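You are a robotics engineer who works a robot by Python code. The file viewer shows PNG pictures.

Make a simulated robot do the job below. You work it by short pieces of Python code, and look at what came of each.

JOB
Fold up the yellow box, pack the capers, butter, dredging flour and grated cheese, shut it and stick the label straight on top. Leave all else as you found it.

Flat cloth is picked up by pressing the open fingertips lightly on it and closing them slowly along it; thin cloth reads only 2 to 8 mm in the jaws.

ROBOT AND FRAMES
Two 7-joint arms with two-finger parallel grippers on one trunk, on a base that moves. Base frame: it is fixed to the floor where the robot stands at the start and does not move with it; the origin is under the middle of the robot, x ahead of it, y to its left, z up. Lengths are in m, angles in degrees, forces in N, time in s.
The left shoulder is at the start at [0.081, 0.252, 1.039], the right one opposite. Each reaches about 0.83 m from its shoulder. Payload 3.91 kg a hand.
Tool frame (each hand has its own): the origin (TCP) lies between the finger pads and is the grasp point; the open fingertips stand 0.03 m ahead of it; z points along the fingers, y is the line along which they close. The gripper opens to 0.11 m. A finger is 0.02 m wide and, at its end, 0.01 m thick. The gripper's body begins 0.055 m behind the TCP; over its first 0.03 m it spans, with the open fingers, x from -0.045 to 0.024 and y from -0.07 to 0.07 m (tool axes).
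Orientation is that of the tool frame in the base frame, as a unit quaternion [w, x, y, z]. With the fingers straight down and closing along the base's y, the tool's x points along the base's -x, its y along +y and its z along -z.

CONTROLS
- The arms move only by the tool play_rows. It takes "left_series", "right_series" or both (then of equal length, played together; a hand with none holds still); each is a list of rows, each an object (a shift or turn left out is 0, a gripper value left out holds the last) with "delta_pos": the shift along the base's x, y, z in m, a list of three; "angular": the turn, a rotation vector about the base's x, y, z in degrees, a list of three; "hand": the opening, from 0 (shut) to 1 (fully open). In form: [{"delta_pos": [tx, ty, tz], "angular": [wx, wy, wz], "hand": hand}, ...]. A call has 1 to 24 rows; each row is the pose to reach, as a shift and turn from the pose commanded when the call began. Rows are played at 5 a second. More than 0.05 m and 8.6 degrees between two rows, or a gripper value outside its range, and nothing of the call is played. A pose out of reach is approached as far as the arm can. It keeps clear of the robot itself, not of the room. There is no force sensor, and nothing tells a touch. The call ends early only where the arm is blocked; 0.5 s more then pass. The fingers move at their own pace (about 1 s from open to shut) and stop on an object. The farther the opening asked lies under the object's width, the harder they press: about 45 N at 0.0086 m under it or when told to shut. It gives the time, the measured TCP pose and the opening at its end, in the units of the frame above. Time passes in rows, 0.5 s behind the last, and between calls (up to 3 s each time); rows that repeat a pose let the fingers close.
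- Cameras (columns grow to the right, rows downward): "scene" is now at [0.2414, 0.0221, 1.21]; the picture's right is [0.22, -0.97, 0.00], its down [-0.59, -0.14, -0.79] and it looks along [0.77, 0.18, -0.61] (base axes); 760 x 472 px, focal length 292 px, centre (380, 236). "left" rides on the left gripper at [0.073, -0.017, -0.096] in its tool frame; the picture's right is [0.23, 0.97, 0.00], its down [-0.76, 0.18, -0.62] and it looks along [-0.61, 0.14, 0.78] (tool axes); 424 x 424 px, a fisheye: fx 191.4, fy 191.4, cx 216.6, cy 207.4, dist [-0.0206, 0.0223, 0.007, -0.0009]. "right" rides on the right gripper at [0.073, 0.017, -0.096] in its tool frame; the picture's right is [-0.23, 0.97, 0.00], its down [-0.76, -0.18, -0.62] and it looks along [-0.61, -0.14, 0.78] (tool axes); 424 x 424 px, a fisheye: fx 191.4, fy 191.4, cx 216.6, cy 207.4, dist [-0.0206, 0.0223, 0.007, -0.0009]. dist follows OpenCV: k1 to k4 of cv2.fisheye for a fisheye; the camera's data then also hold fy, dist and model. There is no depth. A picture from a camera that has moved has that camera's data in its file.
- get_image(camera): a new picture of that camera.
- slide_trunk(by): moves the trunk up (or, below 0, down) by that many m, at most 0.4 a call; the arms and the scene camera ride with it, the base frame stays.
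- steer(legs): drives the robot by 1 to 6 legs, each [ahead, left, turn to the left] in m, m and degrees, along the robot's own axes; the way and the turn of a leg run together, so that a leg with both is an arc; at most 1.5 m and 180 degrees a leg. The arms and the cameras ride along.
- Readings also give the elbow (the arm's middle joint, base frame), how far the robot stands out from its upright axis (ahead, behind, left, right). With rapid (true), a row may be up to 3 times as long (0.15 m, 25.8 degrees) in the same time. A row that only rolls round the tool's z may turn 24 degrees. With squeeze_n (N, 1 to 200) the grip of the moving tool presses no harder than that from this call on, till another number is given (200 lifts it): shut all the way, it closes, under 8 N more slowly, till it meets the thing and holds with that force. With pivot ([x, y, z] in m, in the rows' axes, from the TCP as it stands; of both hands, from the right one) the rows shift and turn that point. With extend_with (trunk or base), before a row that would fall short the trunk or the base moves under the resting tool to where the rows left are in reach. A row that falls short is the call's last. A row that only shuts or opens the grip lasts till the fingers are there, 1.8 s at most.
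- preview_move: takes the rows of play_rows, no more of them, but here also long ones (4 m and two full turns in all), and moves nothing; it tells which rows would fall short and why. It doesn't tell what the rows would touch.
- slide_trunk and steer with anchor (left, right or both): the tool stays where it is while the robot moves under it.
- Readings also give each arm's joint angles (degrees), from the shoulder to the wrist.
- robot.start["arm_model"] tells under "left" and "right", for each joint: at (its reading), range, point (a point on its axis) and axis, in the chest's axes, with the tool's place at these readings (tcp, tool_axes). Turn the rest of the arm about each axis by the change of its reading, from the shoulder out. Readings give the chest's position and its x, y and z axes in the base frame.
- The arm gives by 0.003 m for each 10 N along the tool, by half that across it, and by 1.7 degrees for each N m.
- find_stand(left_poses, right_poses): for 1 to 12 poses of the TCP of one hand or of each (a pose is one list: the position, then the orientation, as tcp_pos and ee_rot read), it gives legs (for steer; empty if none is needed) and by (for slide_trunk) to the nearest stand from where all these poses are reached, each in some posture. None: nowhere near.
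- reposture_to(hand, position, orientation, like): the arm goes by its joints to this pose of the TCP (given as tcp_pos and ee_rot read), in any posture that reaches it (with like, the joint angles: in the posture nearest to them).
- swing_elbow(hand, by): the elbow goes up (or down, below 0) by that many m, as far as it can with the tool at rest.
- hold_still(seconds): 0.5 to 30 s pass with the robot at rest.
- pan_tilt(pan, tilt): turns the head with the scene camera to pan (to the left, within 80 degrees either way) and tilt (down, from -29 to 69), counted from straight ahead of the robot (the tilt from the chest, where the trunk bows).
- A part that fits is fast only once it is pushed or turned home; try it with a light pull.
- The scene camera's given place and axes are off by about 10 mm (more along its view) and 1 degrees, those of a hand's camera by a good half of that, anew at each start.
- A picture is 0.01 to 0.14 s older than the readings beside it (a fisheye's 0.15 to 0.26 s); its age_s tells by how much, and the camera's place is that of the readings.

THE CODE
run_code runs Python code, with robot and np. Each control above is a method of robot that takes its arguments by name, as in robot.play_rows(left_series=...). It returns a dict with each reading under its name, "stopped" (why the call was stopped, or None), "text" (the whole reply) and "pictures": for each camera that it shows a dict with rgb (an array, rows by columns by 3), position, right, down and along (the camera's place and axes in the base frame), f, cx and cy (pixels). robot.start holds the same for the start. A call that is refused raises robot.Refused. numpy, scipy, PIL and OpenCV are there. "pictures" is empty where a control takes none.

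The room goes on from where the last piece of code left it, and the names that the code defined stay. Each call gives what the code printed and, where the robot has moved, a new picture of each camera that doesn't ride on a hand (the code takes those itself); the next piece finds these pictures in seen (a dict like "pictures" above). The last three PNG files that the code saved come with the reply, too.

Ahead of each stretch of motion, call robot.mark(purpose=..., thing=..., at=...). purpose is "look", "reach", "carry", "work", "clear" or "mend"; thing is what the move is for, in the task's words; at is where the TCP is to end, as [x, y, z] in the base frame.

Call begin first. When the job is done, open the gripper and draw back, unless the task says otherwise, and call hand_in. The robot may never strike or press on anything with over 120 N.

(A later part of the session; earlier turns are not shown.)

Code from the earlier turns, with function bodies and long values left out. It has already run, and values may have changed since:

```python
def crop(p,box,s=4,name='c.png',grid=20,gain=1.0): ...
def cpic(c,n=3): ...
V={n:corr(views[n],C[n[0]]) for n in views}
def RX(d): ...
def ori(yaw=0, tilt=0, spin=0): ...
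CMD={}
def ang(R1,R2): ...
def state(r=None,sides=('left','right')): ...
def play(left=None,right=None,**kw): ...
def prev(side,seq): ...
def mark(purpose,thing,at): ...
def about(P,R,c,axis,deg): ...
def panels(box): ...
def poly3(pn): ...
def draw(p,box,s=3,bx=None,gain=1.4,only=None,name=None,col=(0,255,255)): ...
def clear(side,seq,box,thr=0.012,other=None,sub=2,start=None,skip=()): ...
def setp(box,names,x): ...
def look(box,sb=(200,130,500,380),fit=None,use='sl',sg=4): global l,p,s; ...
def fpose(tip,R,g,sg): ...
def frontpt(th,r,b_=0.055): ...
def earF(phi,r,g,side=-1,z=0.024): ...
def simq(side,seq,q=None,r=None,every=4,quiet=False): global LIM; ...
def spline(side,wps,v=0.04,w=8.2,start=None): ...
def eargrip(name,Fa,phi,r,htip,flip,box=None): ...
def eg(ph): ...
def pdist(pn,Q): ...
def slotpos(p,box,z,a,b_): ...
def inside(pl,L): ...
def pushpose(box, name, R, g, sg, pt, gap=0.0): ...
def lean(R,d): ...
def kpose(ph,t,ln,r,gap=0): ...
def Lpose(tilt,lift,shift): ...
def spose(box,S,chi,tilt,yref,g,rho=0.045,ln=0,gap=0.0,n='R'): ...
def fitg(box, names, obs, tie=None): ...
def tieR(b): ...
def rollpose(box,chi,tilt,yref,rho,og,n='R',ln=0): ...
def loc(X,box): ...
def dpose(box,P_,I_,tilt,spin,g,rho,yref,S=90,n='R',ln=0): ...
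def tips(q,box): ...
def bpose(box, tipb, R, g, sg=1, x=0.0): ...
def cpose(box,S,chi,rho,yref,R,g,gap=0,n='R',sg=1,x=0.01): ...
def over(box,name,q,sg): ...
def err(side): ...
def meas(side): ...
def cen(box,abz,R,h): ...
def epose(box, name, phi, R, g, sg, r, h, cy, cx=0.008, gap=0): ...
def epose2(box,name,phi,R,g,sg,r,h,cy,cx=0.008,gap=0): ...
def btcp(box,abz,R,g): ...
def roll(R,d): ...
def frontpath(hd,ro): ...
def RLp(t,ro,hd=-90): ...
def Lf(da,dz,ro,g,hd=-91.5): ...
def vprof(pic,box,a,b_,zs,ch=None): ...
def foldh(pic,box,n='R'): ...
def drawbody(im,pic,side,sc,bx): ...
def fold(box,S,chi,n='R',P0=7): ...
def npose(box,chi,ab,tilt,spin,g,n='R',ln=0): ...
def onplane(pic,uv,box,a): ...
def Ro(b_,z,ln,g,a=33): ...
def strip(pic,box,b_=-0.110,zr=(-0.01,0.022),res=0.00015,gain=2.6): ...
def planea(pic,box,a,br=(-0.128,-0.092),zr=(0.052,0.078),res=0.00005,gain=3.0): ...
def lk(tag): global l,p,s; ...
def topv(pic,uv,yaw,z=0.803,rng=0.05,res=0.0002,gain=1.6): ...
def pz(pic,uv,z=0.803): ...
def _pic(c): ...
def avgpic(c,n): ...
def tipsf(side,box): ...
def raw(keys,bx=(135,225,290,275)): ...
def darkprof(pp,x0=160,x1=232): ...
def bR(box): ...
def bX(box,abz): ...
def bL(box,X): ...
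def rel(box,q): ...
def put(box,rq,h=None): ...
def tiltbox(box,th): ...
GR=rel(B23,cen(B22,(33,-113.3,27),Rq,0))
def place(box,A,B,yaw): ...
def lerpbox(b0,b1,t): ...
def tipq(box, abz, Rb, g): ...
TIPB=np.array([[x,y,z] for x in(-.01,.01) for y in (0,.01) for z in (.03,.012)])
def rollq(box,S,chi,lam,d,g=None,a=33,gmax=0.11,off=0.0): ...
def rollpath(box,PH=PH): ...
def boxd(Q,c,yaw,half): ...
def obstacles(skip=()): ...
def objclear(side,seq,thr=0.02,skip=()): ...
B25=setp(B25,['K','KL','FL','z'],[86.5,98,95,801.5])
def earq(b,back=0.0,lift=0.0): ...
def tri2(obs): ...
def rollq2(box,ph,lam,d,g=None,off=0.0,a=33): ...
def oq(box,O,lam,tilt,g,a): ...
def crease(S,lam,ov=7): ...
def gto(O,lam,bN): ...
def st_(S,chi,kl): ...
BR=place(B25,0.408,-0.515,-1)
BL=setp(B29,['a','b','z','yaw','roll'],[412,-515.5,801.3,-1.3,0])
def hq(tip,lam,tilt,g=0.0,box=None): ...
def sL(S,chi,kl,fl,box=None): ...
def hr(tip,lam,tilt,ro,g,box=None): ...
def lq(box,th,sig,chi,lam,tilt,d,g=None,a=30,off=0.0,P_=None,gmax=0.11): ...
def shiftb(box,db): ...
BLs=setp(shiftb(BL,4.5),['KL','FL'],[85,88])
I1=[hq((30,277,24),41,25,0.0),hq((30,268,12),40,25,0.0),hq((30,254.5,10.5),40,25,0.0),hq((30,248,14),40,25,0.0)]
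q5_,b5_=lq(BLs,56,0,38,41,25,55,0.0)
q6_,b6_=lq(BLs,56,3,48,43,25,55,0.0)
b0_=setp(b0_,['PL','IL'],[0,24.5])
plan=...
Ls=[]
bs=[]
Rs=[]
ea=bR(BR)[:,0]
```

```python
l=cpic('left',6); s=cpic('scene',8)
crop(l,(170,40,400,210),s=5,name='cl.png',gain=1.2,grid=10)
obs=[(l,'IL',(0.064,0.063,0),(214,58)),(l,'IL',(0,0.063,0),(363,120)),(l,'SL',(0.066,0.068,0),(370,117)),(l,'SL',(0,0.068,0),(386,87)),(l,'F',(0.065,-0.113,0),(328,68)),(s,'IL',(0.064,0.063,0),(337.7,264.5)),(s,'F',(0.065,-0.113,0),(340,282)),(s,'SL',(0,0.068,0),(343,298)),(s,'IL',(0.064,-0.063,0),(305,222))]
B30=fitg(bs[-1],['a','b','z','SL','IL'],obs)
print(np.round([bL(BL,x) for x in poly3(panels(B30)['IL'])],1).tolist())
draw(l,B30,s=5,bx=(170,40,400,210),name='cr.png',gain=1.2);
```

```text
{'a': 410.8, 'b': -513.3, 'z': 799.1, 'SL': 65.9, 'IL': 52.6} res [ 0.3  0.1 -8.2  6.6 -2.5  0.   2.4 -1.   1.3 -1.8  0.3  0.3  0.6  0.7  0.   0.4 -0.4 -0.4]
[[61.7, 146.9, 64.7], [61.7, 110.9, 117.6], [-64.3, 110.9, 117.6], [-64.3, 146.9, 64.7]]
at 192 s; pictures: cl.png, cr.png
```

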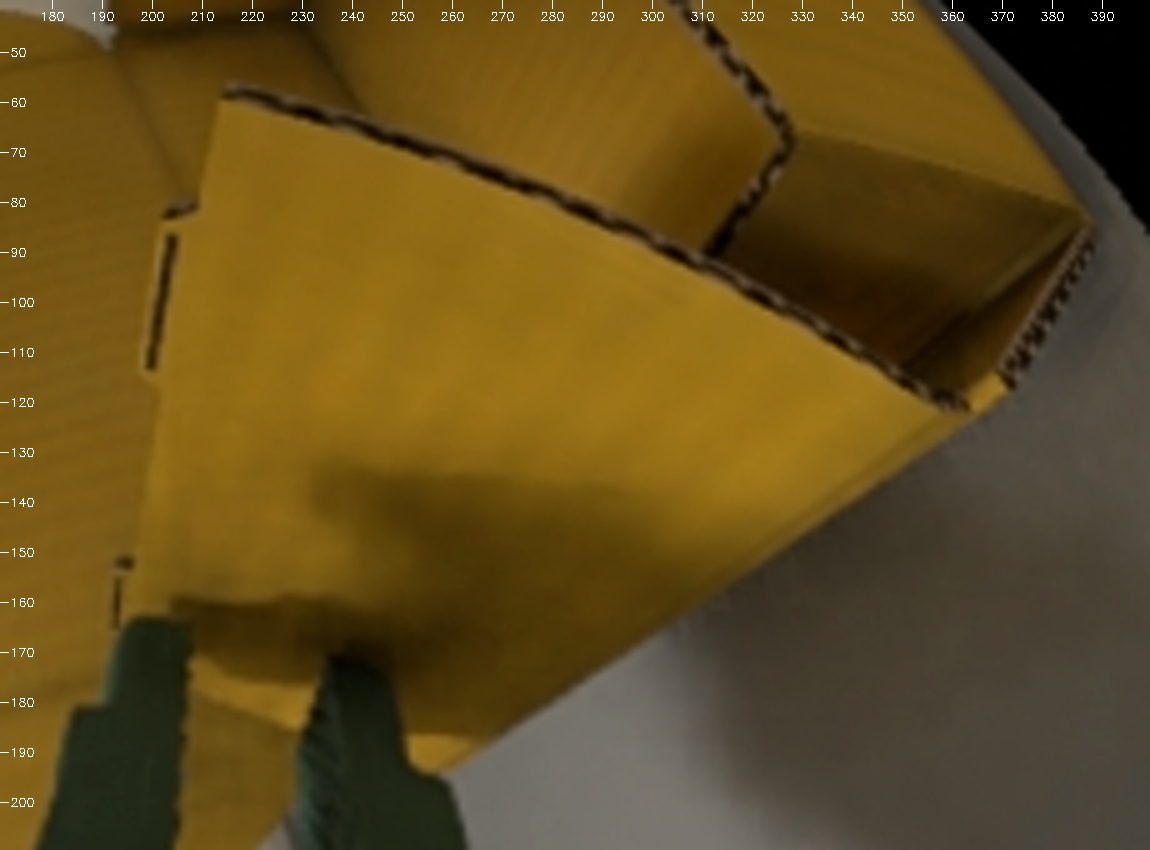

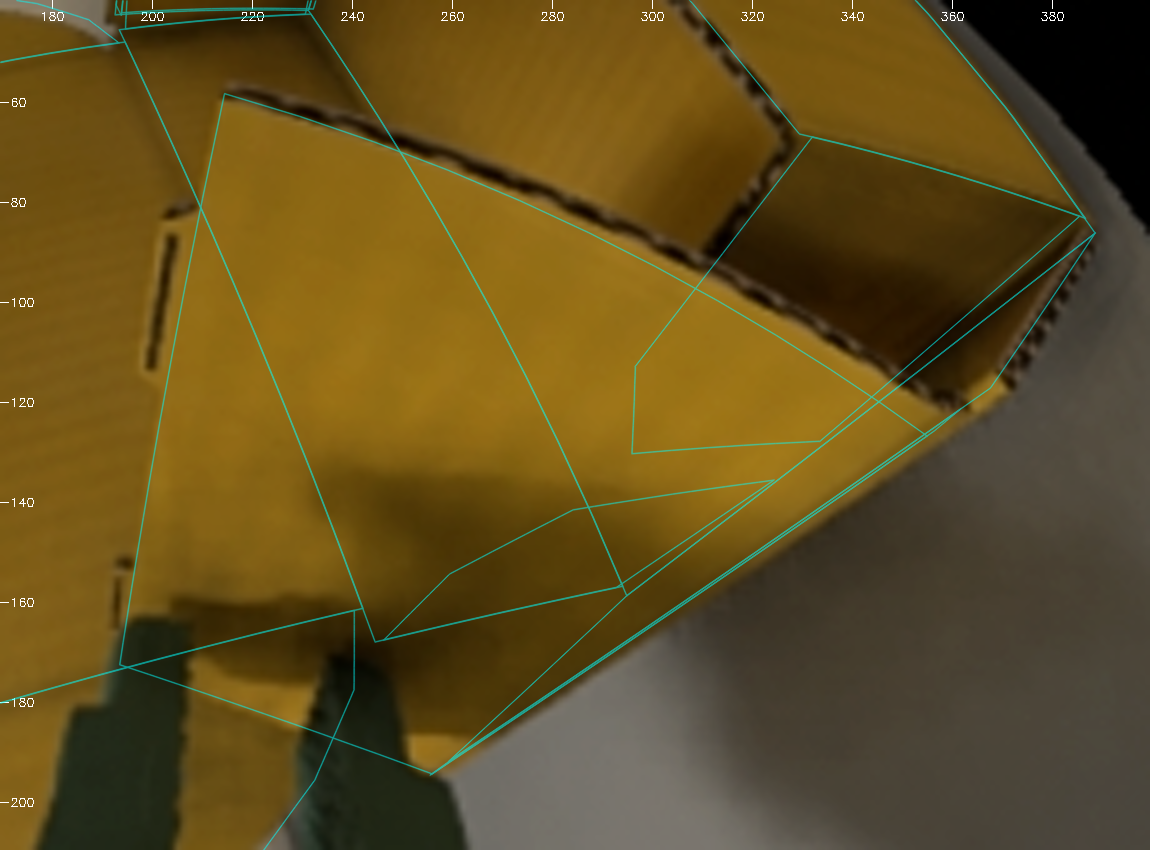

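```python
B31=setp(shiftb(BL,2.0),['KL','FL'],[88,89])
plan=[(66,60,55,49,0.022),(66,62,47,48,0.04),(67,63,44,47,0.06),(70,64,48,47,0.069),(76,65,53,47,0.069),(83,67,53,47,None),(89,70,50,47,None),(90,80,46,47,None),(90,92,41,47,None)]
Ls=[];bs=[]
for S,chi,lam,d,g in plan:
    q,b=lq(B31,0,S,chi,lam,40,d,g,a=32); Ls.append(q); bs.append(b); print(S,chi,tips(q,B31),round(q[2]*110,1))
clear('left',Ls,bs,thr=0.010,sub=1)
```

```text
66 60 [array([ 32., 138.,  89.]), array([ 32., 125., 107.])] 22.0
66 62 [array([ 32., 152.,  77.]), array([ 32., 125., 106.])] 40.0
67 63 [array([ 32., 166.,  64.]), array([ 32., 123., 105.])] 60.0
70 64 [array([ 32., 162.,  53.]), array([ 32., 116., 104.])] 69.0
76 65 [array([ 32., 146.,  48.]), array([ 32., 104., 103.])] 69.0
83 67 [array([ 32., 128.,  51.]), array([ 32.,  90., 100.])] 61.9
89 70 [array([ 32., 122.,  42.]), array([32., 79., 95.])] 68.3
90 80 [array([ 32., 121.,  37.]), array([32., 73., 87.])] 69.5
90 92 [array([ 32., 121.,  33.]), array([32., 71., 77.])] 66.9
0 [ 0.428 -0.364  0.913] f+:IL -1 f-:IL -0
1 [ 0.428 -0.359  0.908] f+:PL 4 f+:IL 4 f-:IL -0
2 [ 0.428 -0.353  0.902] f-:IL -0
3 [ 0.428 -0.358  0.895] f-:IL -0
4 [ 0.428 -0.37   0.891] f-:IL -0
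5 [ 0.428 -0.386  0.89 ] f+:KL 6 f+:SL -0 f-:IL -0
6 [ 0.427 -0.396  0.885] f+:KL 1 f+:SL -0 f-:IL -0
7 [ 0.427 -0.4    0.879] f+:KL 1 f+:SL -0 f-:IL -0
8 [ 0.427 -0.403  0.874] f+:KL 1 f+:SL -0 f-:IL -0
at 192 s; pictures: none, as the robot has not moved
```

```python
from scipy.optimize import brentq
def lam_for(box,S,chi,d,g,a=32): return brentq(lambda lam: lq(box,0,S,chi,lam,40,d,None,a=a,gmax=1)[0][2]*0.11-g,-10,66)
plan=[(66,60,55,49,0.022),(66,62,47,48,0.04),(67,63,44,47,0.06),(70,64,48,47,0.068),(76,65,53,47,0.068),(83,67,None,47,0.068),(89,70,None,47,0.068),(90,80,None,47,0.068),(90,92,None,47,0.068)]
Ls=[];bs=[]
for S,chi,lam,d,g in plan:
    lam=lam or lam_for(B31,S,chi,d,g)
    q,b=lq(B31,0,S,chi,lam,40,d,g,a=32); Ls.append(q); bs.append(b); print(S,chi,round(lam,1),tips(q,B31))
mark('work','yellow box: roll the left inner wall over the ears',Ls[-1][0])
r=play(left=Ls); state(sides=('right',))
print(tipsf('left',B31))
look(bs[-1],sb=(200,110,480,370));
```

```text
66 60 55 [array([ 32., 138.,  89.]), array([ 32., 125., 107.])]
66 62 47 [array([ 32., 152.,  77.]), array([ 32., 125., 106.])]
67 63 44 [array([ 32., 166.,  64.]), array([ 32., 123., 105.])]
70 64 48 [array([ 32., 162.,  54.]), array([ 32., 116., 104.])]
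76 65 53 [array([ 32., 145.,  49.]), array([ 32., 104., 103.])]
83 67 57.2 [array([ 32., 127.,  43.]), array([ 32.,  90., 100.])]
89 70 49.8 [array([ 32., 122.,  43.]), array([32., 79., 95.])]
90 80 45.0 [array([ 32., 121.,  39.]), array([32., 73., 87.])]
90 92 41.9 [array([ 32., 121.,  32.]), array([32., 70., 77.])]
left tcp [ 0.4303 -0.3893  0.894 ] err mm [ 3.  13.3 21. ] deg [ 1.8 -3.1  1.4] gap 0.0678 q [54.0, 11.4, -63.8, 101.2, -5.0, -67.1, 101.9] elbow [0.26  0.004 0.942]
t 194.4 stopped None out [0.596, 0.28, 0.356, 0.487] chest [-0.035 -0.217  1.211]
right tcp [ 0.4176 -0.6331  0.8537] err mm [-2.1 -6.7  2.3] deg [-0.5 -0.1 -1. ] gap 0.0088 q [38.7, 30.6, -22.0, 99.5, 26.9, -66.3, 11.0] elbow [-0.005 -0.653  0.939]
t 194.4 stopped None out [0.596, 0.28, 0.356, 0.487] chest [-0.035 -0.217  1.211]
[array([ 36.5, 136.2,  54.4]), array([35.4, 84.3, 97.9])]
at 194 s; pictures: scene, c.png, cl.png, cr.png
```

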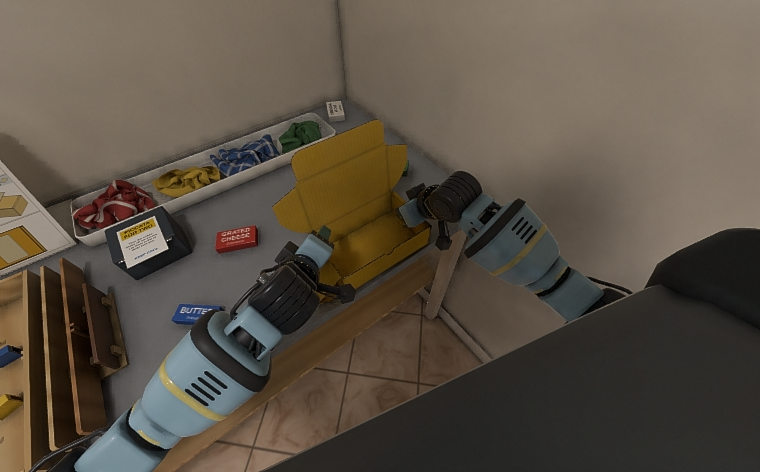

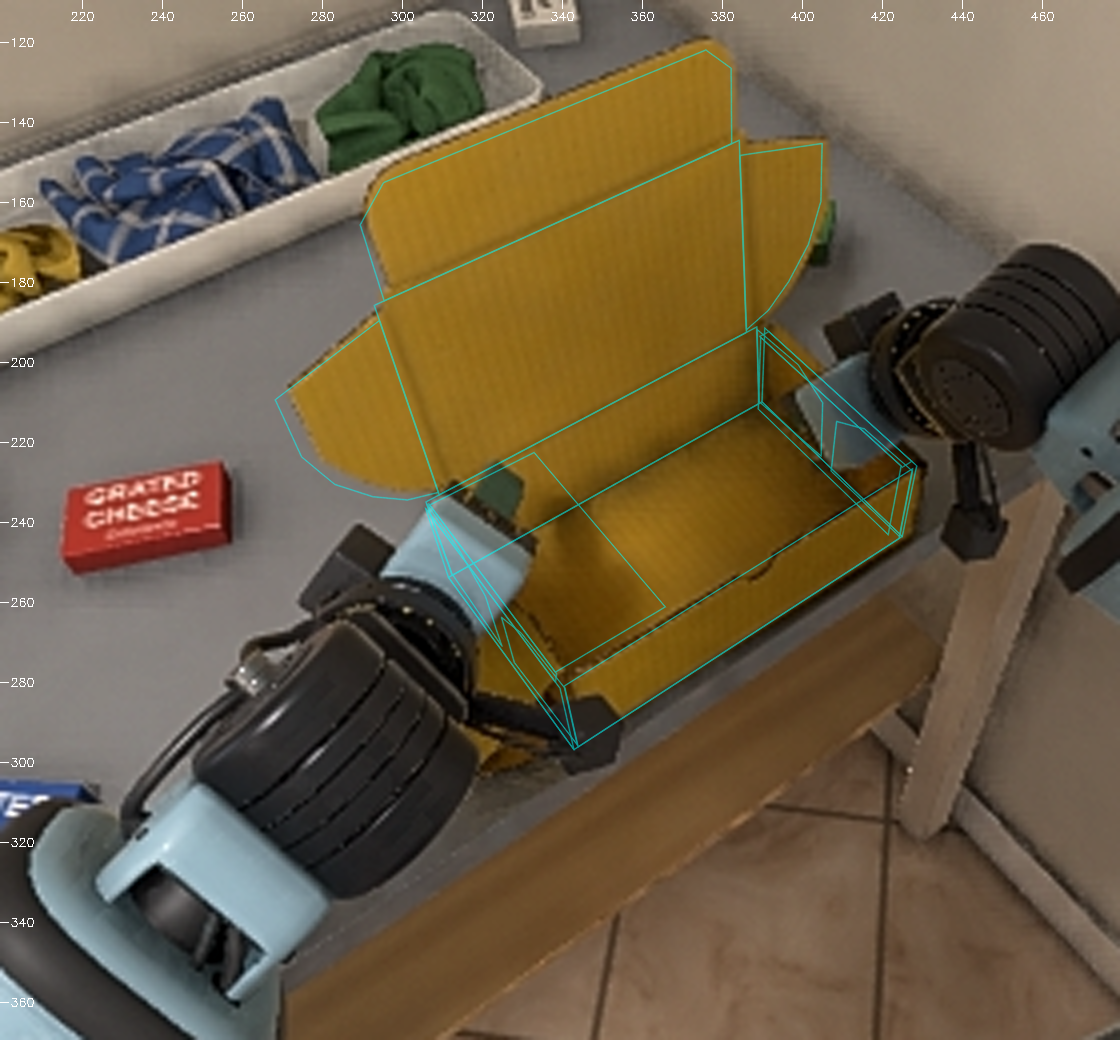

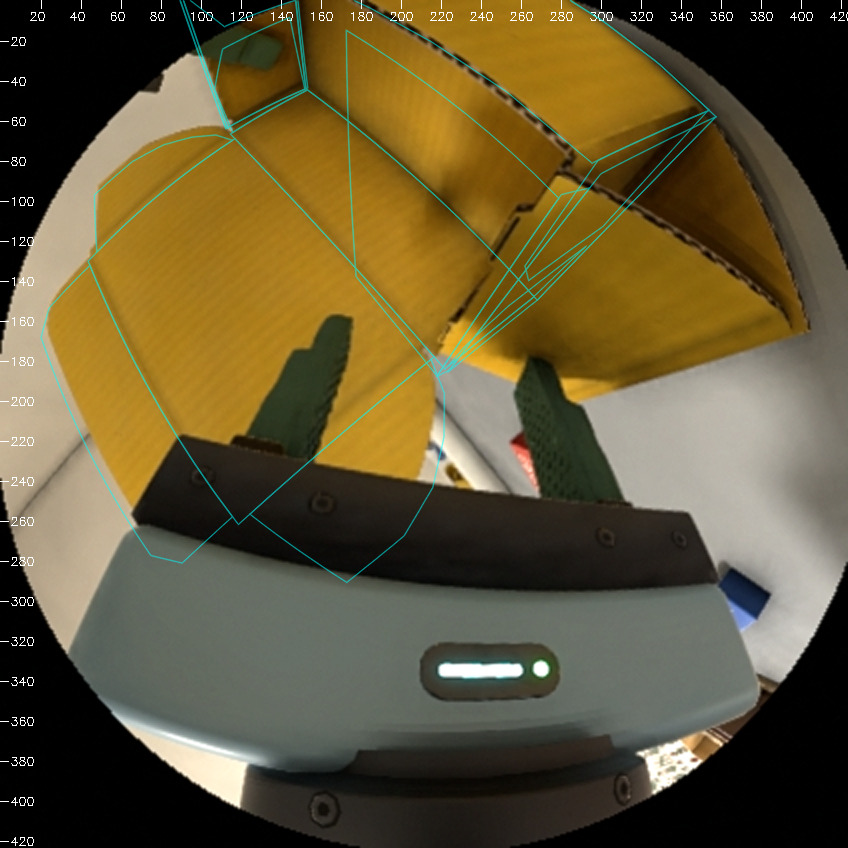

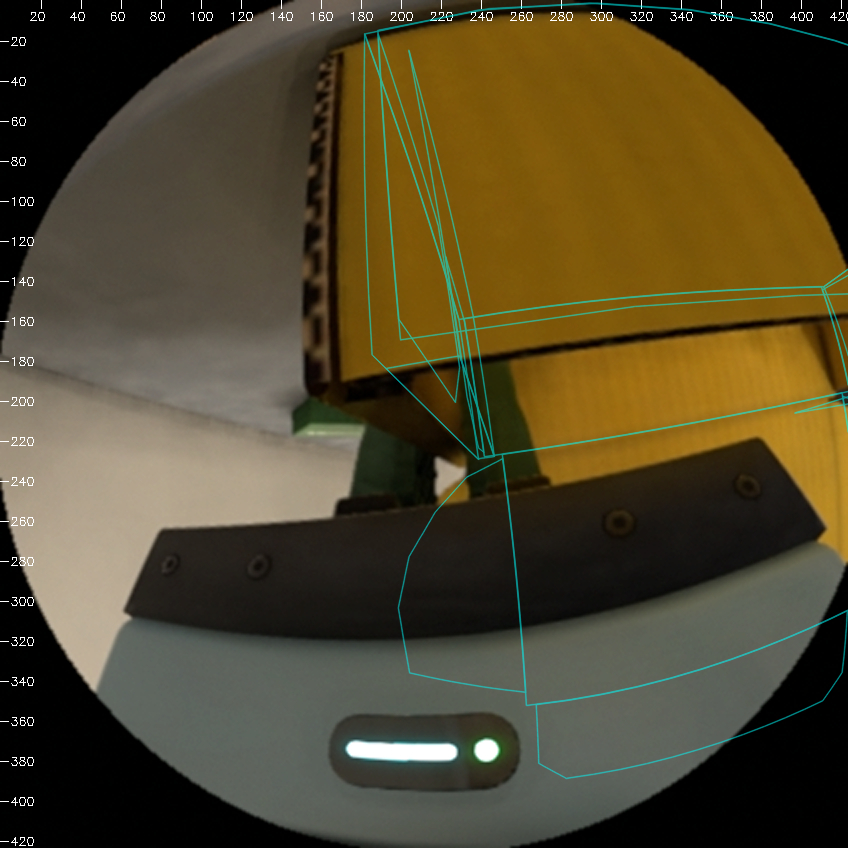

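```python
V['blk3_l']=l; V['blk3_s']=s
Pm,Rm_,hm=meas('left'); Pc,Rc,hc=CMD['left']
tgt=(Pm+np.array([0,0.007,0.0]),Rm_,hc)
mark('mend','yellow box: take the load off the left inner wall',tgt[0])
r=play(left=[((Pc+tgt[0])/2,Rm_,hc),tgt]); state(sides=('right',))
print(tipsf('left',B31))
l=cpic('left',6); s=cpic('scene',6)
crop(l,(190,30,424,230),s=5,name='cl.png',gain=1.6,grid=10)
crop(s,(280,190,400,320),s=8,name='c.png',gain=1.8,grid=10)
```

```text
left tcp [ 0.43   -0.3781  0.8961] err mm [-0.3  4.2  2.1] deg [-0.7 -0.6 -0.1] gap 0.0685 q [53.0, 13.3, -63.2, 104.1, -5.7, -67.2, 101.9] elbow [0.257 0.015 0.938]
t 195.3 stopped None out [0.597, 0.28, 0.368, 0.486] chest [-0.032 -0.219  1.21 ]
right tcp [ 0.4205 -0.6251  0.851 ] err mm [ 0.7  1.3 -0.4] deg [-0.1 -0.4 -0.6] gap 0.0088 q [38.7, 30.1, -22.4, 100.1, 26.6, -66.6, 11.4] elbow [-0.003 -0.652  0.935]
t 195.3 stopped None out [0.597, 0.28, 0.368, 0.486] chest [-0.032 -0.219  1.21 ]
[array([ 36.4, 147.2,  56.4]), array([ 34.8,  95.3, 101. ])]
at 195 s; pictures: scene, cl.png, c.png
```

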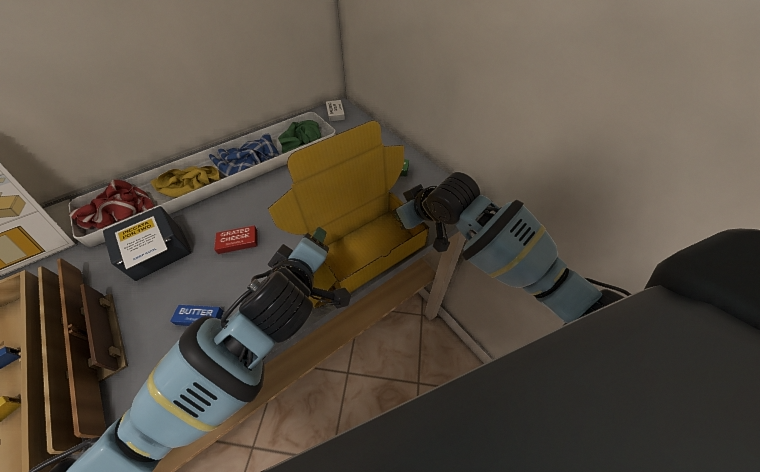

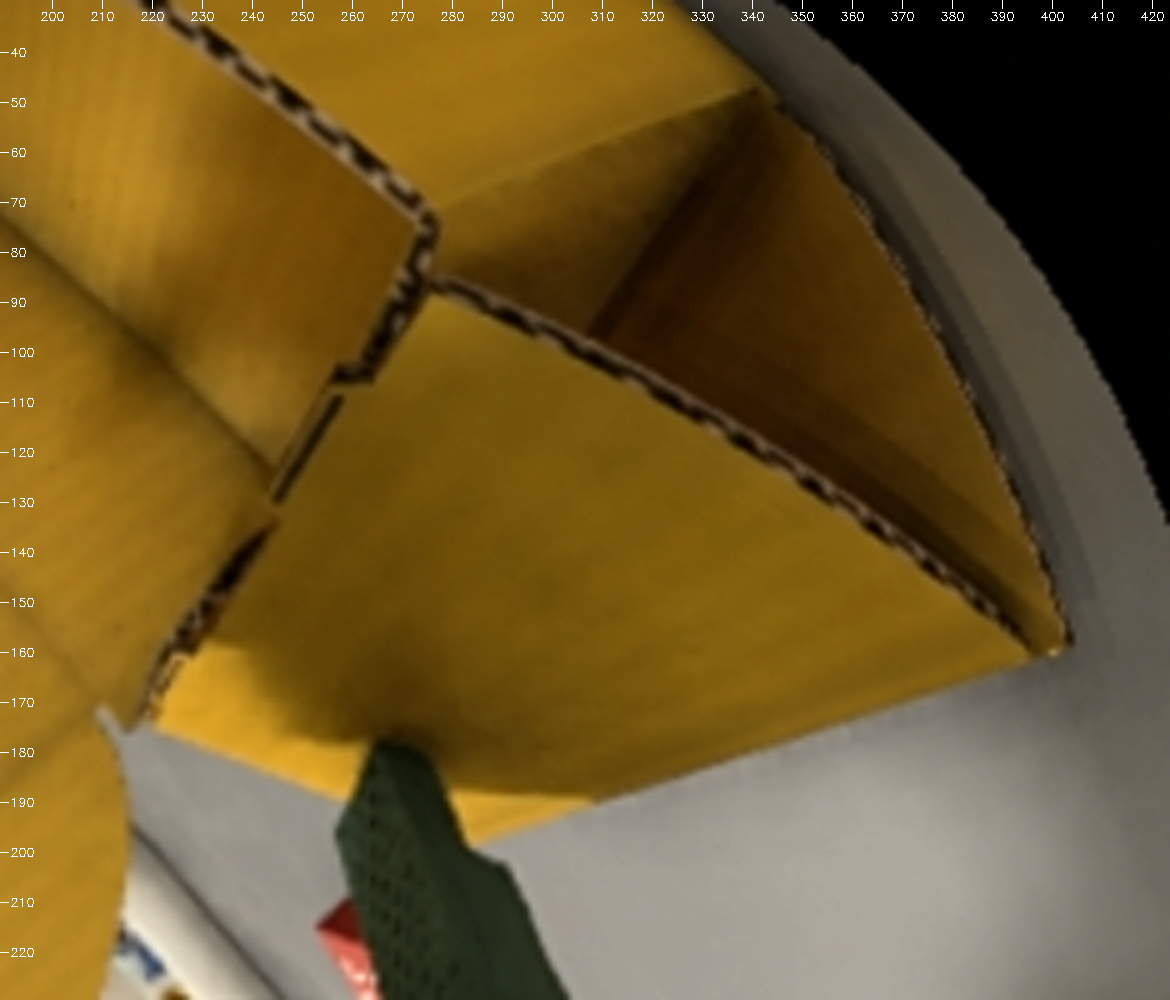

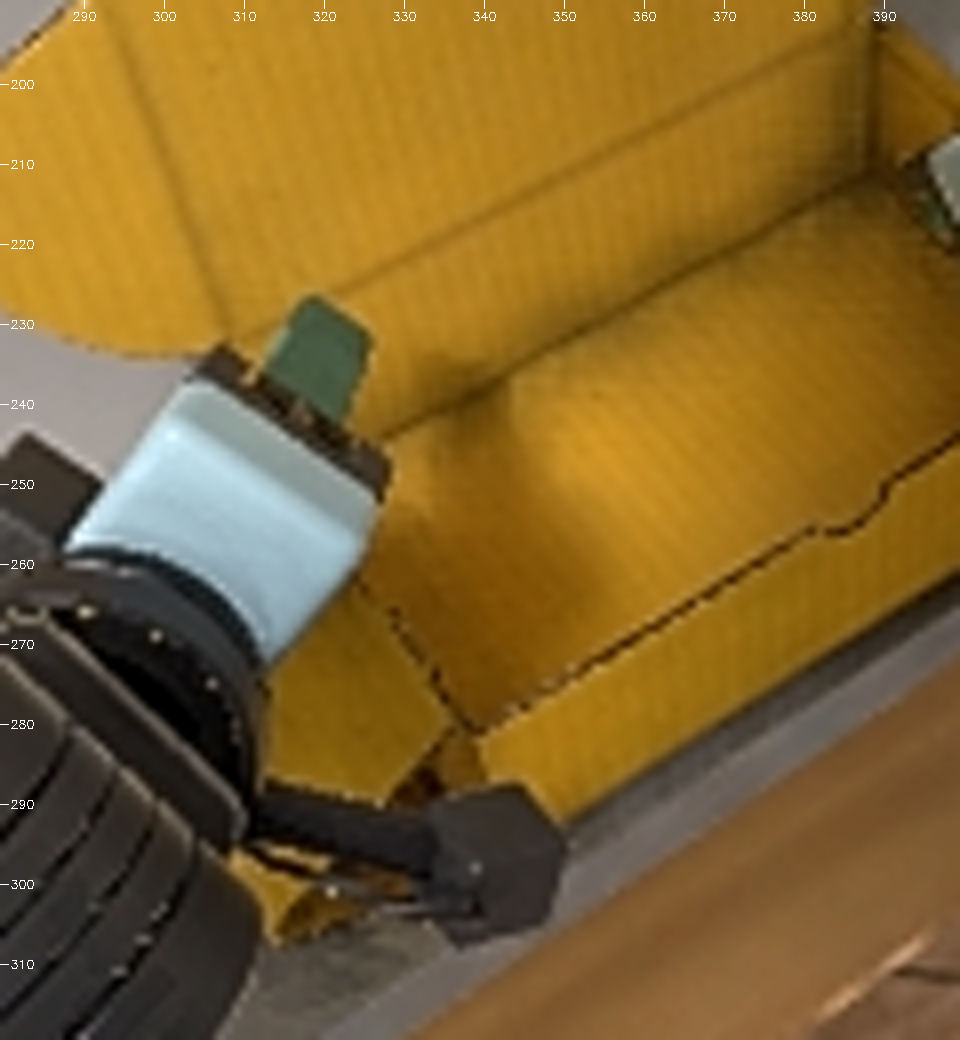

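```python
b0=setp(B31,['SL','PL','IL','KL','FL'],[28,10,110,88,89])
obs=[(l,'IL',(0.064,0.063,0),(275.5,86)),(l,'IL',(0,0.063,0),(396,159)),(l,'SL',(0.066,0.068,0),(403.5,158)),(l,'SL',(0,0.068,0),(344,50)),(l,'F',(0.065,-0.113,0),(276,73.5)),(l,'IL',(0.064,-0.063,0),(220.5,174.5)),(l,'K',(0.065,0.113,0),(215,175)),
(s,'F',(0.065,-0.113,0),(339.5,281)),(s,'IL',(0.064,0.063,0),(336,280)),(s,'SL',(0.066,0.068,0),(314,307))]
B32=fitg(b0,['a','b','z','SL','PL','IL','F'],obs)
pn=panels(B32); print({k:np.round([bL(B32,x) for x in poly3(pn[k])],1).tolist() for k in ('SL','IL')}); print(tipsf('left',B32),over(B32,'IL',meas('left'),1))
draw(l,B32,s=5,bx=(190,30,424,230),name='cl.png',gain=1.6);
```

```text
{'a': 414.9, 'b': -510.8, 'z': 802.7, 'SL': 24.8, 'PL': 102.0, 'IL': 21.9, 'F': 91.9} res [ 0.8 -0.8 -7.2  0.1 -0.2 -0.4  2.2  0.2 -0.9 -0.8 -0.6  3.1  2.4  1.6 -1.8 -0.6 -0.7 -0.1 -1.   0.8]
{'SL': [[68.0, 115.5, 0.0], [68.0, 175.4, 27.7], [-68.0, 175.4, 27.7], [-68.0, 115.5, 0.0]], 'IL': [[63.0, 171.2, 33.3], [63.0, 116.5, 66.6], [-63.0, 116.5, 66.6], [-63.0, 171.2, 33.3]]}
[array([ 33.6, 144.4,  55. ]), array([32. , 92.5, 99.6])] 0.004019809601388061
at 195 s; pictures: cl.png
```

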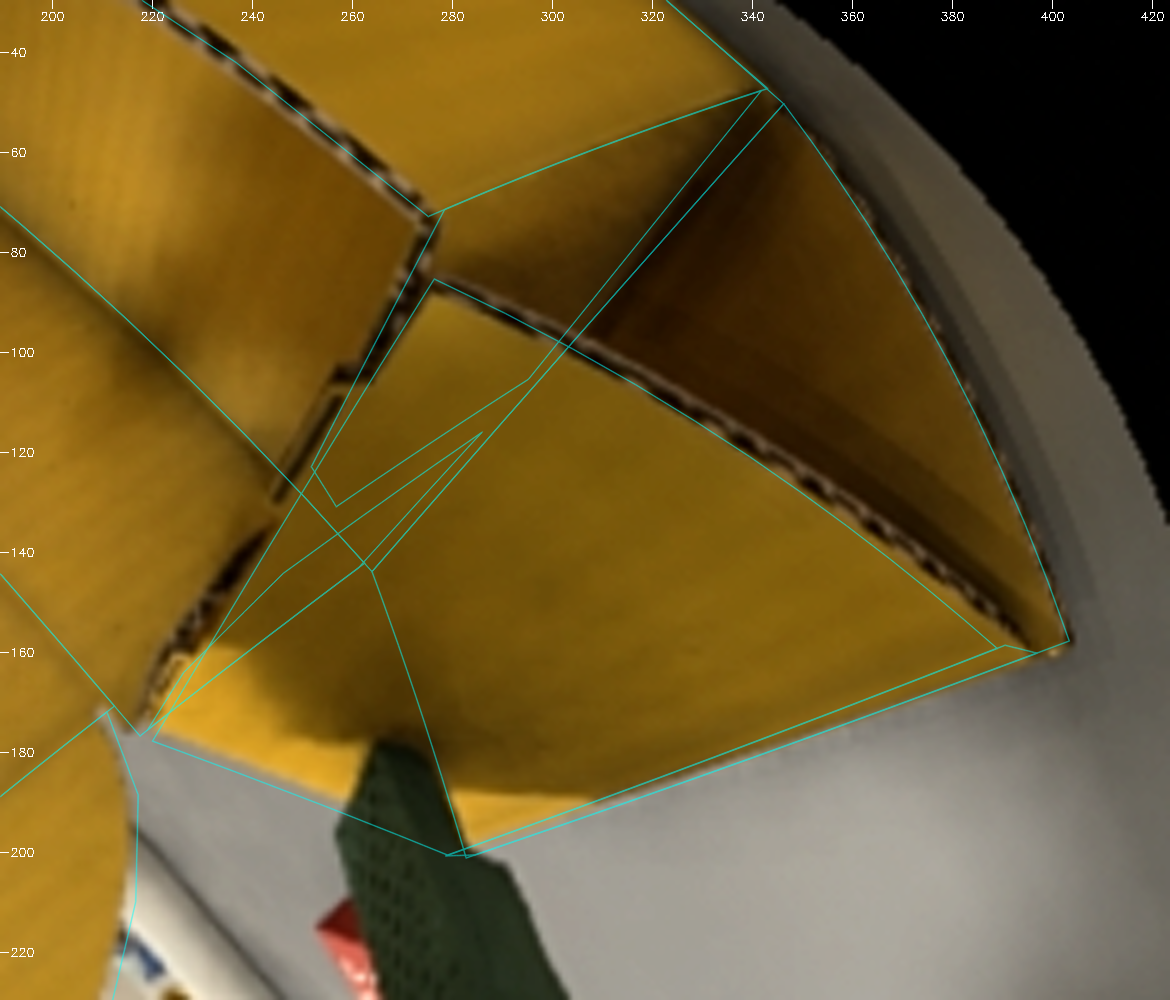

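```python
import inspect
print(B32); print(B31); print(BR); print(BL)
print(state())
```

```text
{'c': array([ 0.4149, -0.5108,  0.8027]), 'yaw': -1.3, 'pitch': 0, 'roll': 0, 'ang': {'K': np.float64(85.93902398131281), 'T': 3, 'F': np.float64(91.86832191519652), 'FR': 90, 'KR': 90, 'SR': 90, 'PR': 90, 'IR': 90, 'KL': 88, 'FL': 89, 'L': np.float64(-0.0761930204887093), 'SL': np.float64(24.821032455107144), 'IL': np.float64(21.906422000417752), 'PL': np.float64(101.97135377358151)}}
{'c': array([ 0.412 , -0.5135,  0.8013]), 'yaw': -1.3, 'pitch': 0, 'roll': 0, 'ang': {'K': np.float64(85.93902398131281), 'T': 3, 'F': np.float64(90.290634927433), 'FR': 90, 'KR': 90, 'SR': 90, 'PR': 90, 'IR': 90, 'KL': 88, 'FL': 89, 'L': np.float64(-0.0761930204887093), 'SL': np.float64(1.7879570415902069), 'IL': np.float64(29.30779972362704)}}
{'c': array([ 0.408 , -0.515 ,  0.8015]), 'yaw': -1, 'pitch': 0, 'roll': 0, 'ang': {'K': 86.5, 'T': 3, 'F': 92, 'FR': 90, 'KR': 90, 'SR': 90, 'PR': 90, 'IR': 90, 'KL': 98, 'FL': 95, 'L': np.float64(-0.0761930204887093)}}
{'c': array([ 0.412 , -0.5155,  0.8013]), 'yaw': -1.3, 'pitch': 0, 'roll': 0, 'ang': {'K': np.float64(85.93902398131281), 'T': 3, 'F': np.float64(90.290634927433), 'FR': 90, 'KR': 90, 'SR': 90, 'PR': 90, 'IR': 90, 'KL': np.float64(66.64586916186518), 'FL': np.float64(65.91580952765369), 'L': np.float64(-0.0761930204887093), 'SL': np.float64(1.7879570415902069), 'IL': np.float64(29.30779972362704)}}
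left tcp [ 0.43   -0.3781  0.8961] err mm [-0.3  4.2  2.1] deg [-0.7 -0.6 -0.1] gap 0.0685 q [53.0, 13.3, -63.2, 104.1, -5.7, -67.2, 101.9] elbow [0.257 0.015 0.938]
right tcp [ 0.4205 -0.6251  0.851 ] err mm [ 0.7  1.3 -0.4] deg [-0.1 -0.4 -0.6] gap 0.0088 q [38.7, 30.1, -22.4, 100.1, 26.6, -66.6, 11.4] elbow [-0.003 -0.652  0.935]
t 195.3 stopped None out [0.597, 0.28, 0.368, 0.486] chest [-0.032 -0.219  1.21 ]
None
at 195 s; pictures: none, as the robot has not moved
```

```python
look(B32)
```

```text
at 195 s; pictures: c.png, cl.png, cr.png
```

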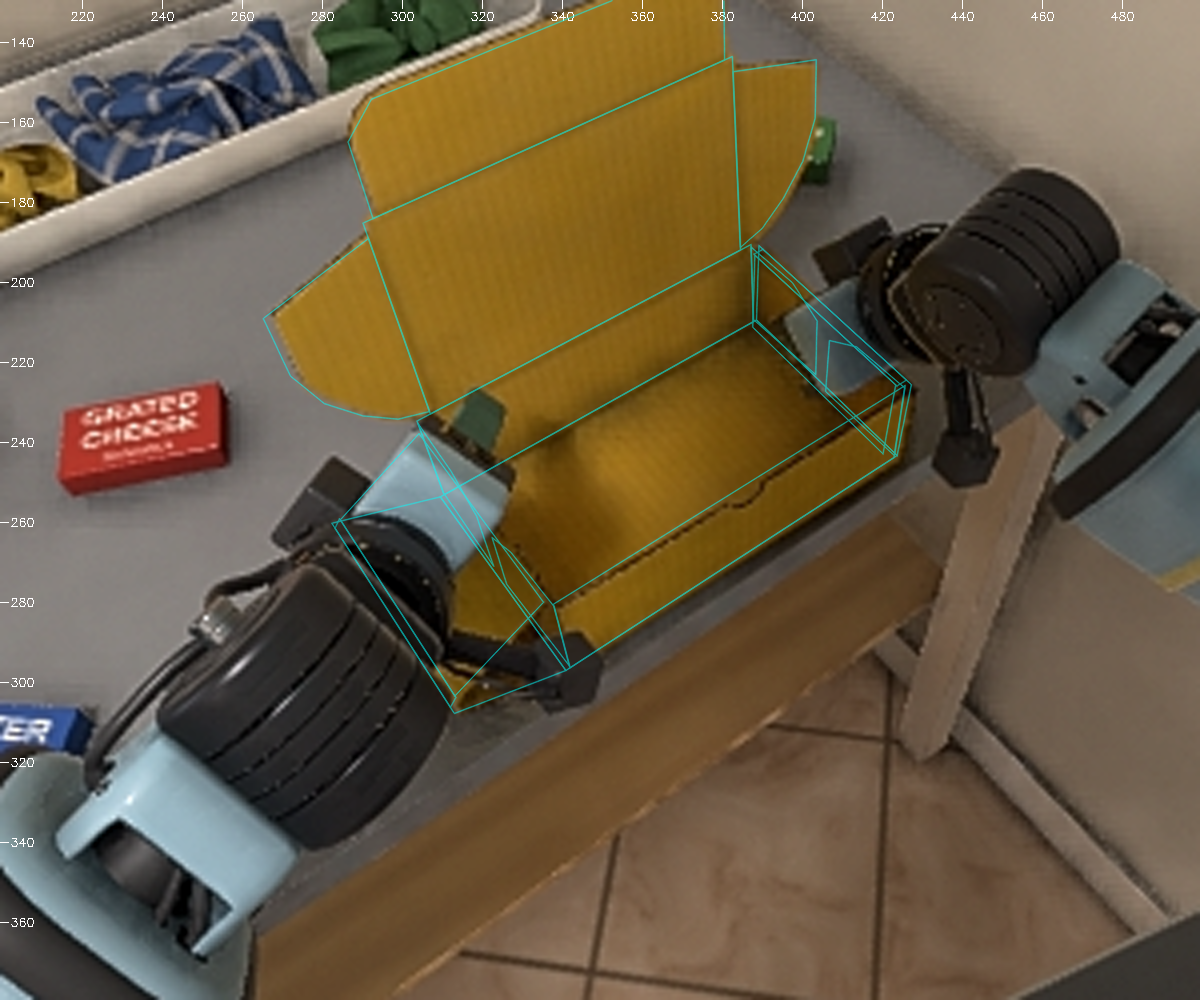

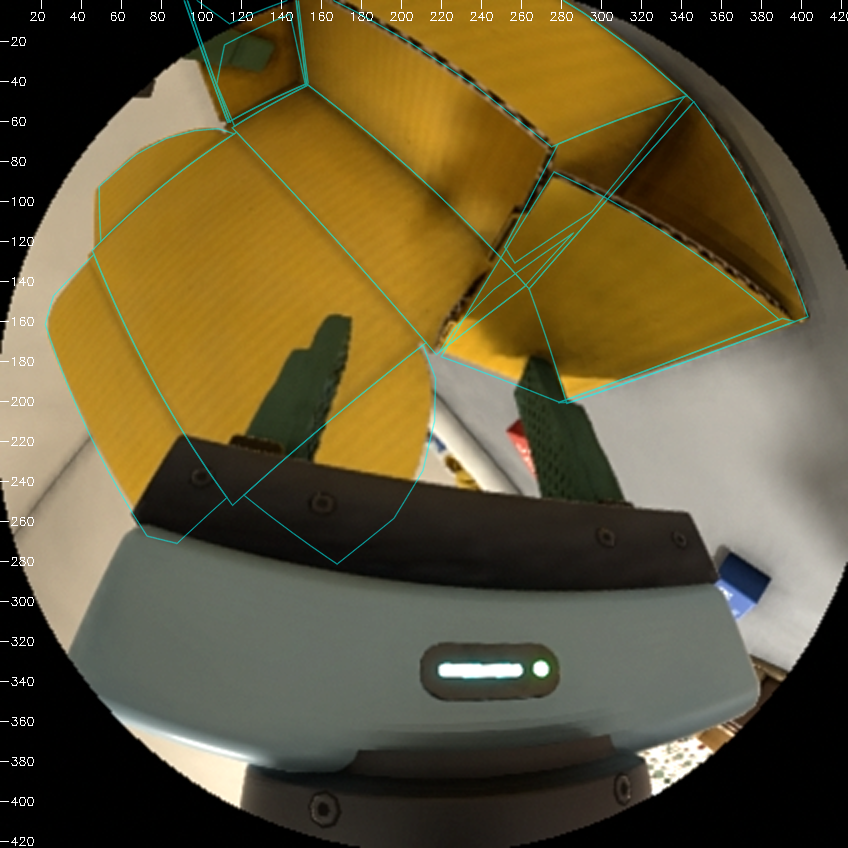

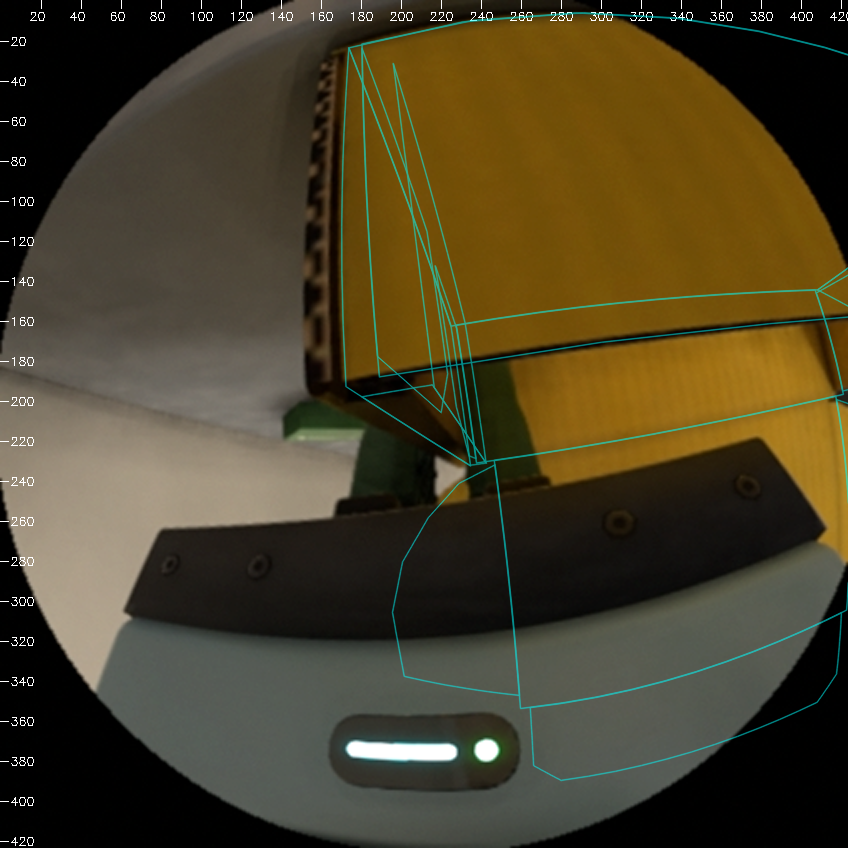

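```python
print(TIPB.min(0),TIPB.max(0),len(TIPB)); print(TIPB)
crop(l,(200,30,420,220),s=5,name='c.png',gain=1.8)
for S_,chi in [(25,124),(30,120),(33,118),(35,120)]:
    b=fold(B32,S_,chi,'L'); pn=panels(b); print(S_,chi,[np.round(loc(x,B32)*1e3)[1:] for x in poly3(pn['IL'])[:2]])
print(tipsf('left',B32))
```

```text
[-0.01   0.     0.012] [0.01 0.01 0.03] 8
[[-0.01   0.     0.03 ]
 [-0.01   0.     0.012]
 [-0.01   0.01   0.03 ]
 [-0.01   0.01   0.012]
 [ 0.01   0.     0.03 ]
 [ 0.01   0.     0.012]
 [ 0.01   0.01   0.03 ]
 [ 0.01   0.01   0.012]]
25 124 [array([180.,  33.]), array([125.,  66.])]
30 120 [array([177.,  39.]), array([121.,  71.])]
33 118 [array([175.,  42.]), array([119.,  73.])]
35 120 [array([173.,  44.]), array([115.,  71.])]
[array([ 33.6, 144.4,  55. ]), array([32. , 92.5, 99.6])]
at 195 s; pictures: c.png
```

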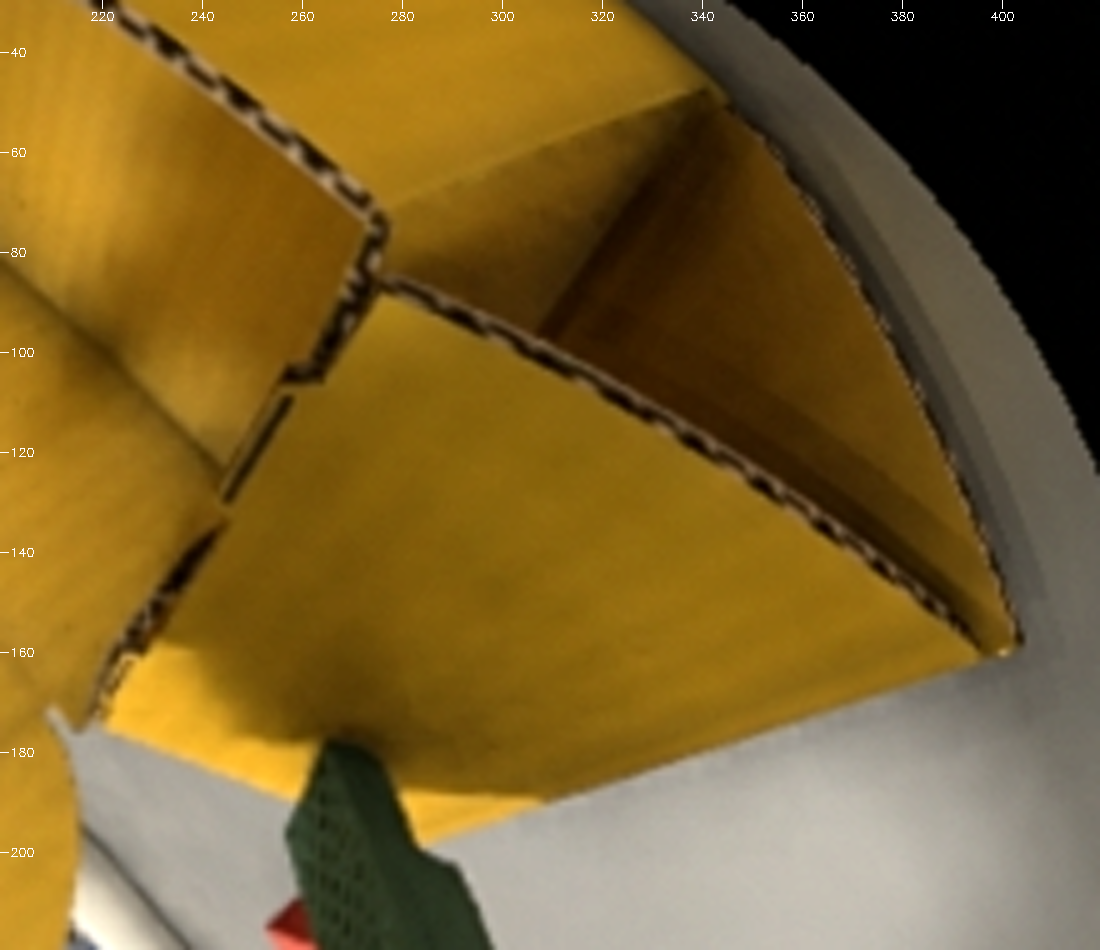

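```python
q0=meas('left'); g0=q0[2]*0.11
C0=loc(q0[0]+q0[1]@np.array([0.01,g0/2+0.01,0.03]),B32)*1e3; print('C0',C0)
Rb0=bR(B32).T@q0[1]; print(np.round(Rb0,3)); lam0=np.degrees(np.arctan2(-Rb0[2,1],Rb0[1,1])); print(lam0)
O_=np.array([115.5,0]); T_=np.array([113.5,66.5]); LH=67.5
def link(phi,clr):
    H_=O_+LH*np.array([np.cos(np.radians(phi)),np.sin(np.radians(phi))]); v=T_-H_
    psi=np.degrees(np.arctan2(v[1],v[0]))%360-np.degrees(clr/np.linalg.norm(v))
    t=np.array([np.cos(np.radians(psi)),np.sin(np.radians(psi))]); n=np.array([t[1],-t[0]]); return H_,t,n,psi
H0,t0,n0,psi0=link(26.4,0); d0=(C0[1:]-H0)@t0; o0=(C0[1:]-H0)@n0; print(H0,psi0,d0,o0)
def cq(box,C,corner,lam,g):
    R=bR(box)@RX(-lam)@ori(0,40,0); return (bX(box,C)-R@np.array(corner),R,g/0.11)
seq=[];bxs=[]
N=9
for i in range(1,N+1):
    u=i/N; phi=26.4+(53-26.4)*np.interp(u,[0,1/N,1],[0,0.04,1]); clr=np.interp(u,[0,1/N,2/N,1],[0,2.5,3.5,3.5])
    H_,t_,n_,psi=link(phi,clr); C=H_+d0*t_+o0*n_
    g=g0+(0.002-g0)*u; lam=lam0+(23-lam0)*u
    seq.append(cq(B32,(C0[0],*C),(0.01,g/2+0.01,0.03),lam,g)); bxs.append(fold(B32,phi+1,psi-phi-1,'L'))
    print(i,round(phi),round(psi),np.round(C),round(lam),np.round(seq[-1][0],4),tips(seq[-1],B32))
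print(np.round(CMD['left'][0],4))
clear('left',seq,bxs,0.006,other=CMD['right']); prev('left',seq)
```

```text
C0 [ 26.6499 147.6297  43.0995]
[[-0.723  0.024  0.69 ]
 [-0.437  0.758 -0.484]
 [-0.535 -0.652 -0.538]]
40.6841896392837
[175.9605  30.0129] 149.7081171353435 31.063749809819075 -2.9903422194305267
1 27 148 [147.  45.] 39 [ 0.433  -0.377   0.8959] [array([ 34., 144.,  56.]), array([34., 96., 94.])]
2 31 149 [145.  48.] 37 [ 0.433  -0.3777  0.8962] [array([ 34., 141.,  59.]), array([34., 98., 91.])]
3 34 150 [143.  50.] 35 [ 0.4329 -0.3786  0.8961] [array([ 34., 139.,  61.]), array([ 34., 100.,  88.])]
4 37 152 [141.  53.] 33 [ 0.4329 -0.3794  0.896 ] [array([ 34., 136.,  63.]), array([ 34., 103.,  85.])]
5 40 153 [138.  55.] 31 [ 0.4329 -0.3803  0.896 ] [array([ 34., 133.,  65.]), array([ 34., 106.,  82.])]
6 43 155 [135.  57.] 29 [ 0.4329 -0.3812  0.896 ] [array([ 34., 129.,  67.]), array([ 34., 108.,  79.])]
7 47 156 [132.  59.] 27 [ 0.4329 -0.382   0.8961] [array([ 34., 126.,  69.]), array([ 34., 111.,  77.])]
8 50 158 [129.  61.] 25 [ 0.4328 -0.3829  0.8961] [array([ 34., 123.,  71.]), array([ 34., 114.,  75.])]
9 53 159 [126.  62.] 23 [ 0.4328 -0.3838  0.8963] [array([ 34., 119.,  72.]), array([ 34., 118.,  73.])]
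[ 0.4303 -0.3823  0.894 ]
0 [ 0.433 -0.377  0.896] f+:IL -1
1 [ 0.433 -0.378  0.896] f+:IL -1
2 [ 0.433 -0.379  0.896] f+:IL -1
3 [ 0.433 -0.379  0.896] f+:IL -1
4 [ 0.433 -0.38   0.896] f+:IL -1 f-:IL 6
5 [ 0.433 -0.381  0.896] f+:IL -1 f-:IL -1
6 [ 0.433 -0.382  0.896] f+:IL -1 f-:IL -1
7 [ 0.433 -0.383  0.896] f+:KL 5 f+:IL -1 f-:IL -1 f-:KL 5
8 [ 0.433 -0.384  0.896] f+:KL 3 f+:IL -1 f-:KL 3 f-:IL -1
every row is in reach
at 195 s; pictures: scene
```

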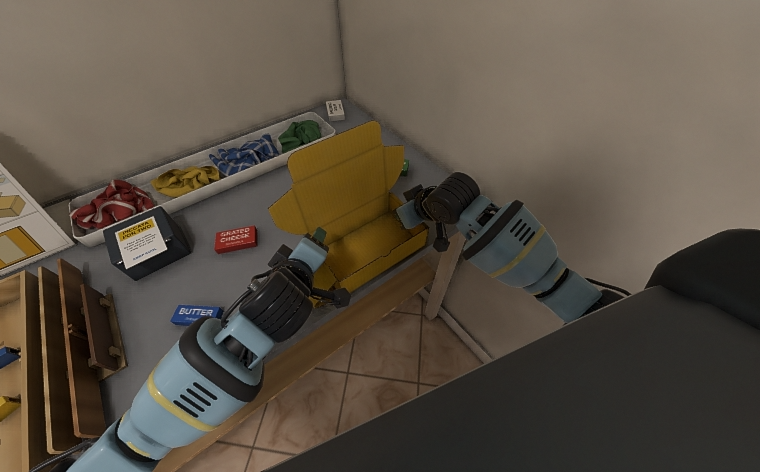

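```python
mark('work','yellow box',seq[-1][0]); play(left=seq)
B33=look(bxs[-1]); print(tipsf('left',B32))
```

```text
left tcp [ 0.4328 -0.3814  0.8987] err mm [-0.   2.3  2.4] deg [-1.2 -0.6 -0.2] gap 0.0004 q [60.4, 8.9, -66.0, 99.6, 3.3, -82.3, 92.5] elbow [ 0.281 -0.02   0.964]
t 197.3 stopped None out [0.597, 0.28, 0.338, 0.485] chest [-0.033 -0.219  1.211]
[array([ 34.4, 120.5,  75.2]), array([ 34.4, 120.1,  75.3])]
at 197 s; pictures: scene, c.png, cl.png, cr.png
```

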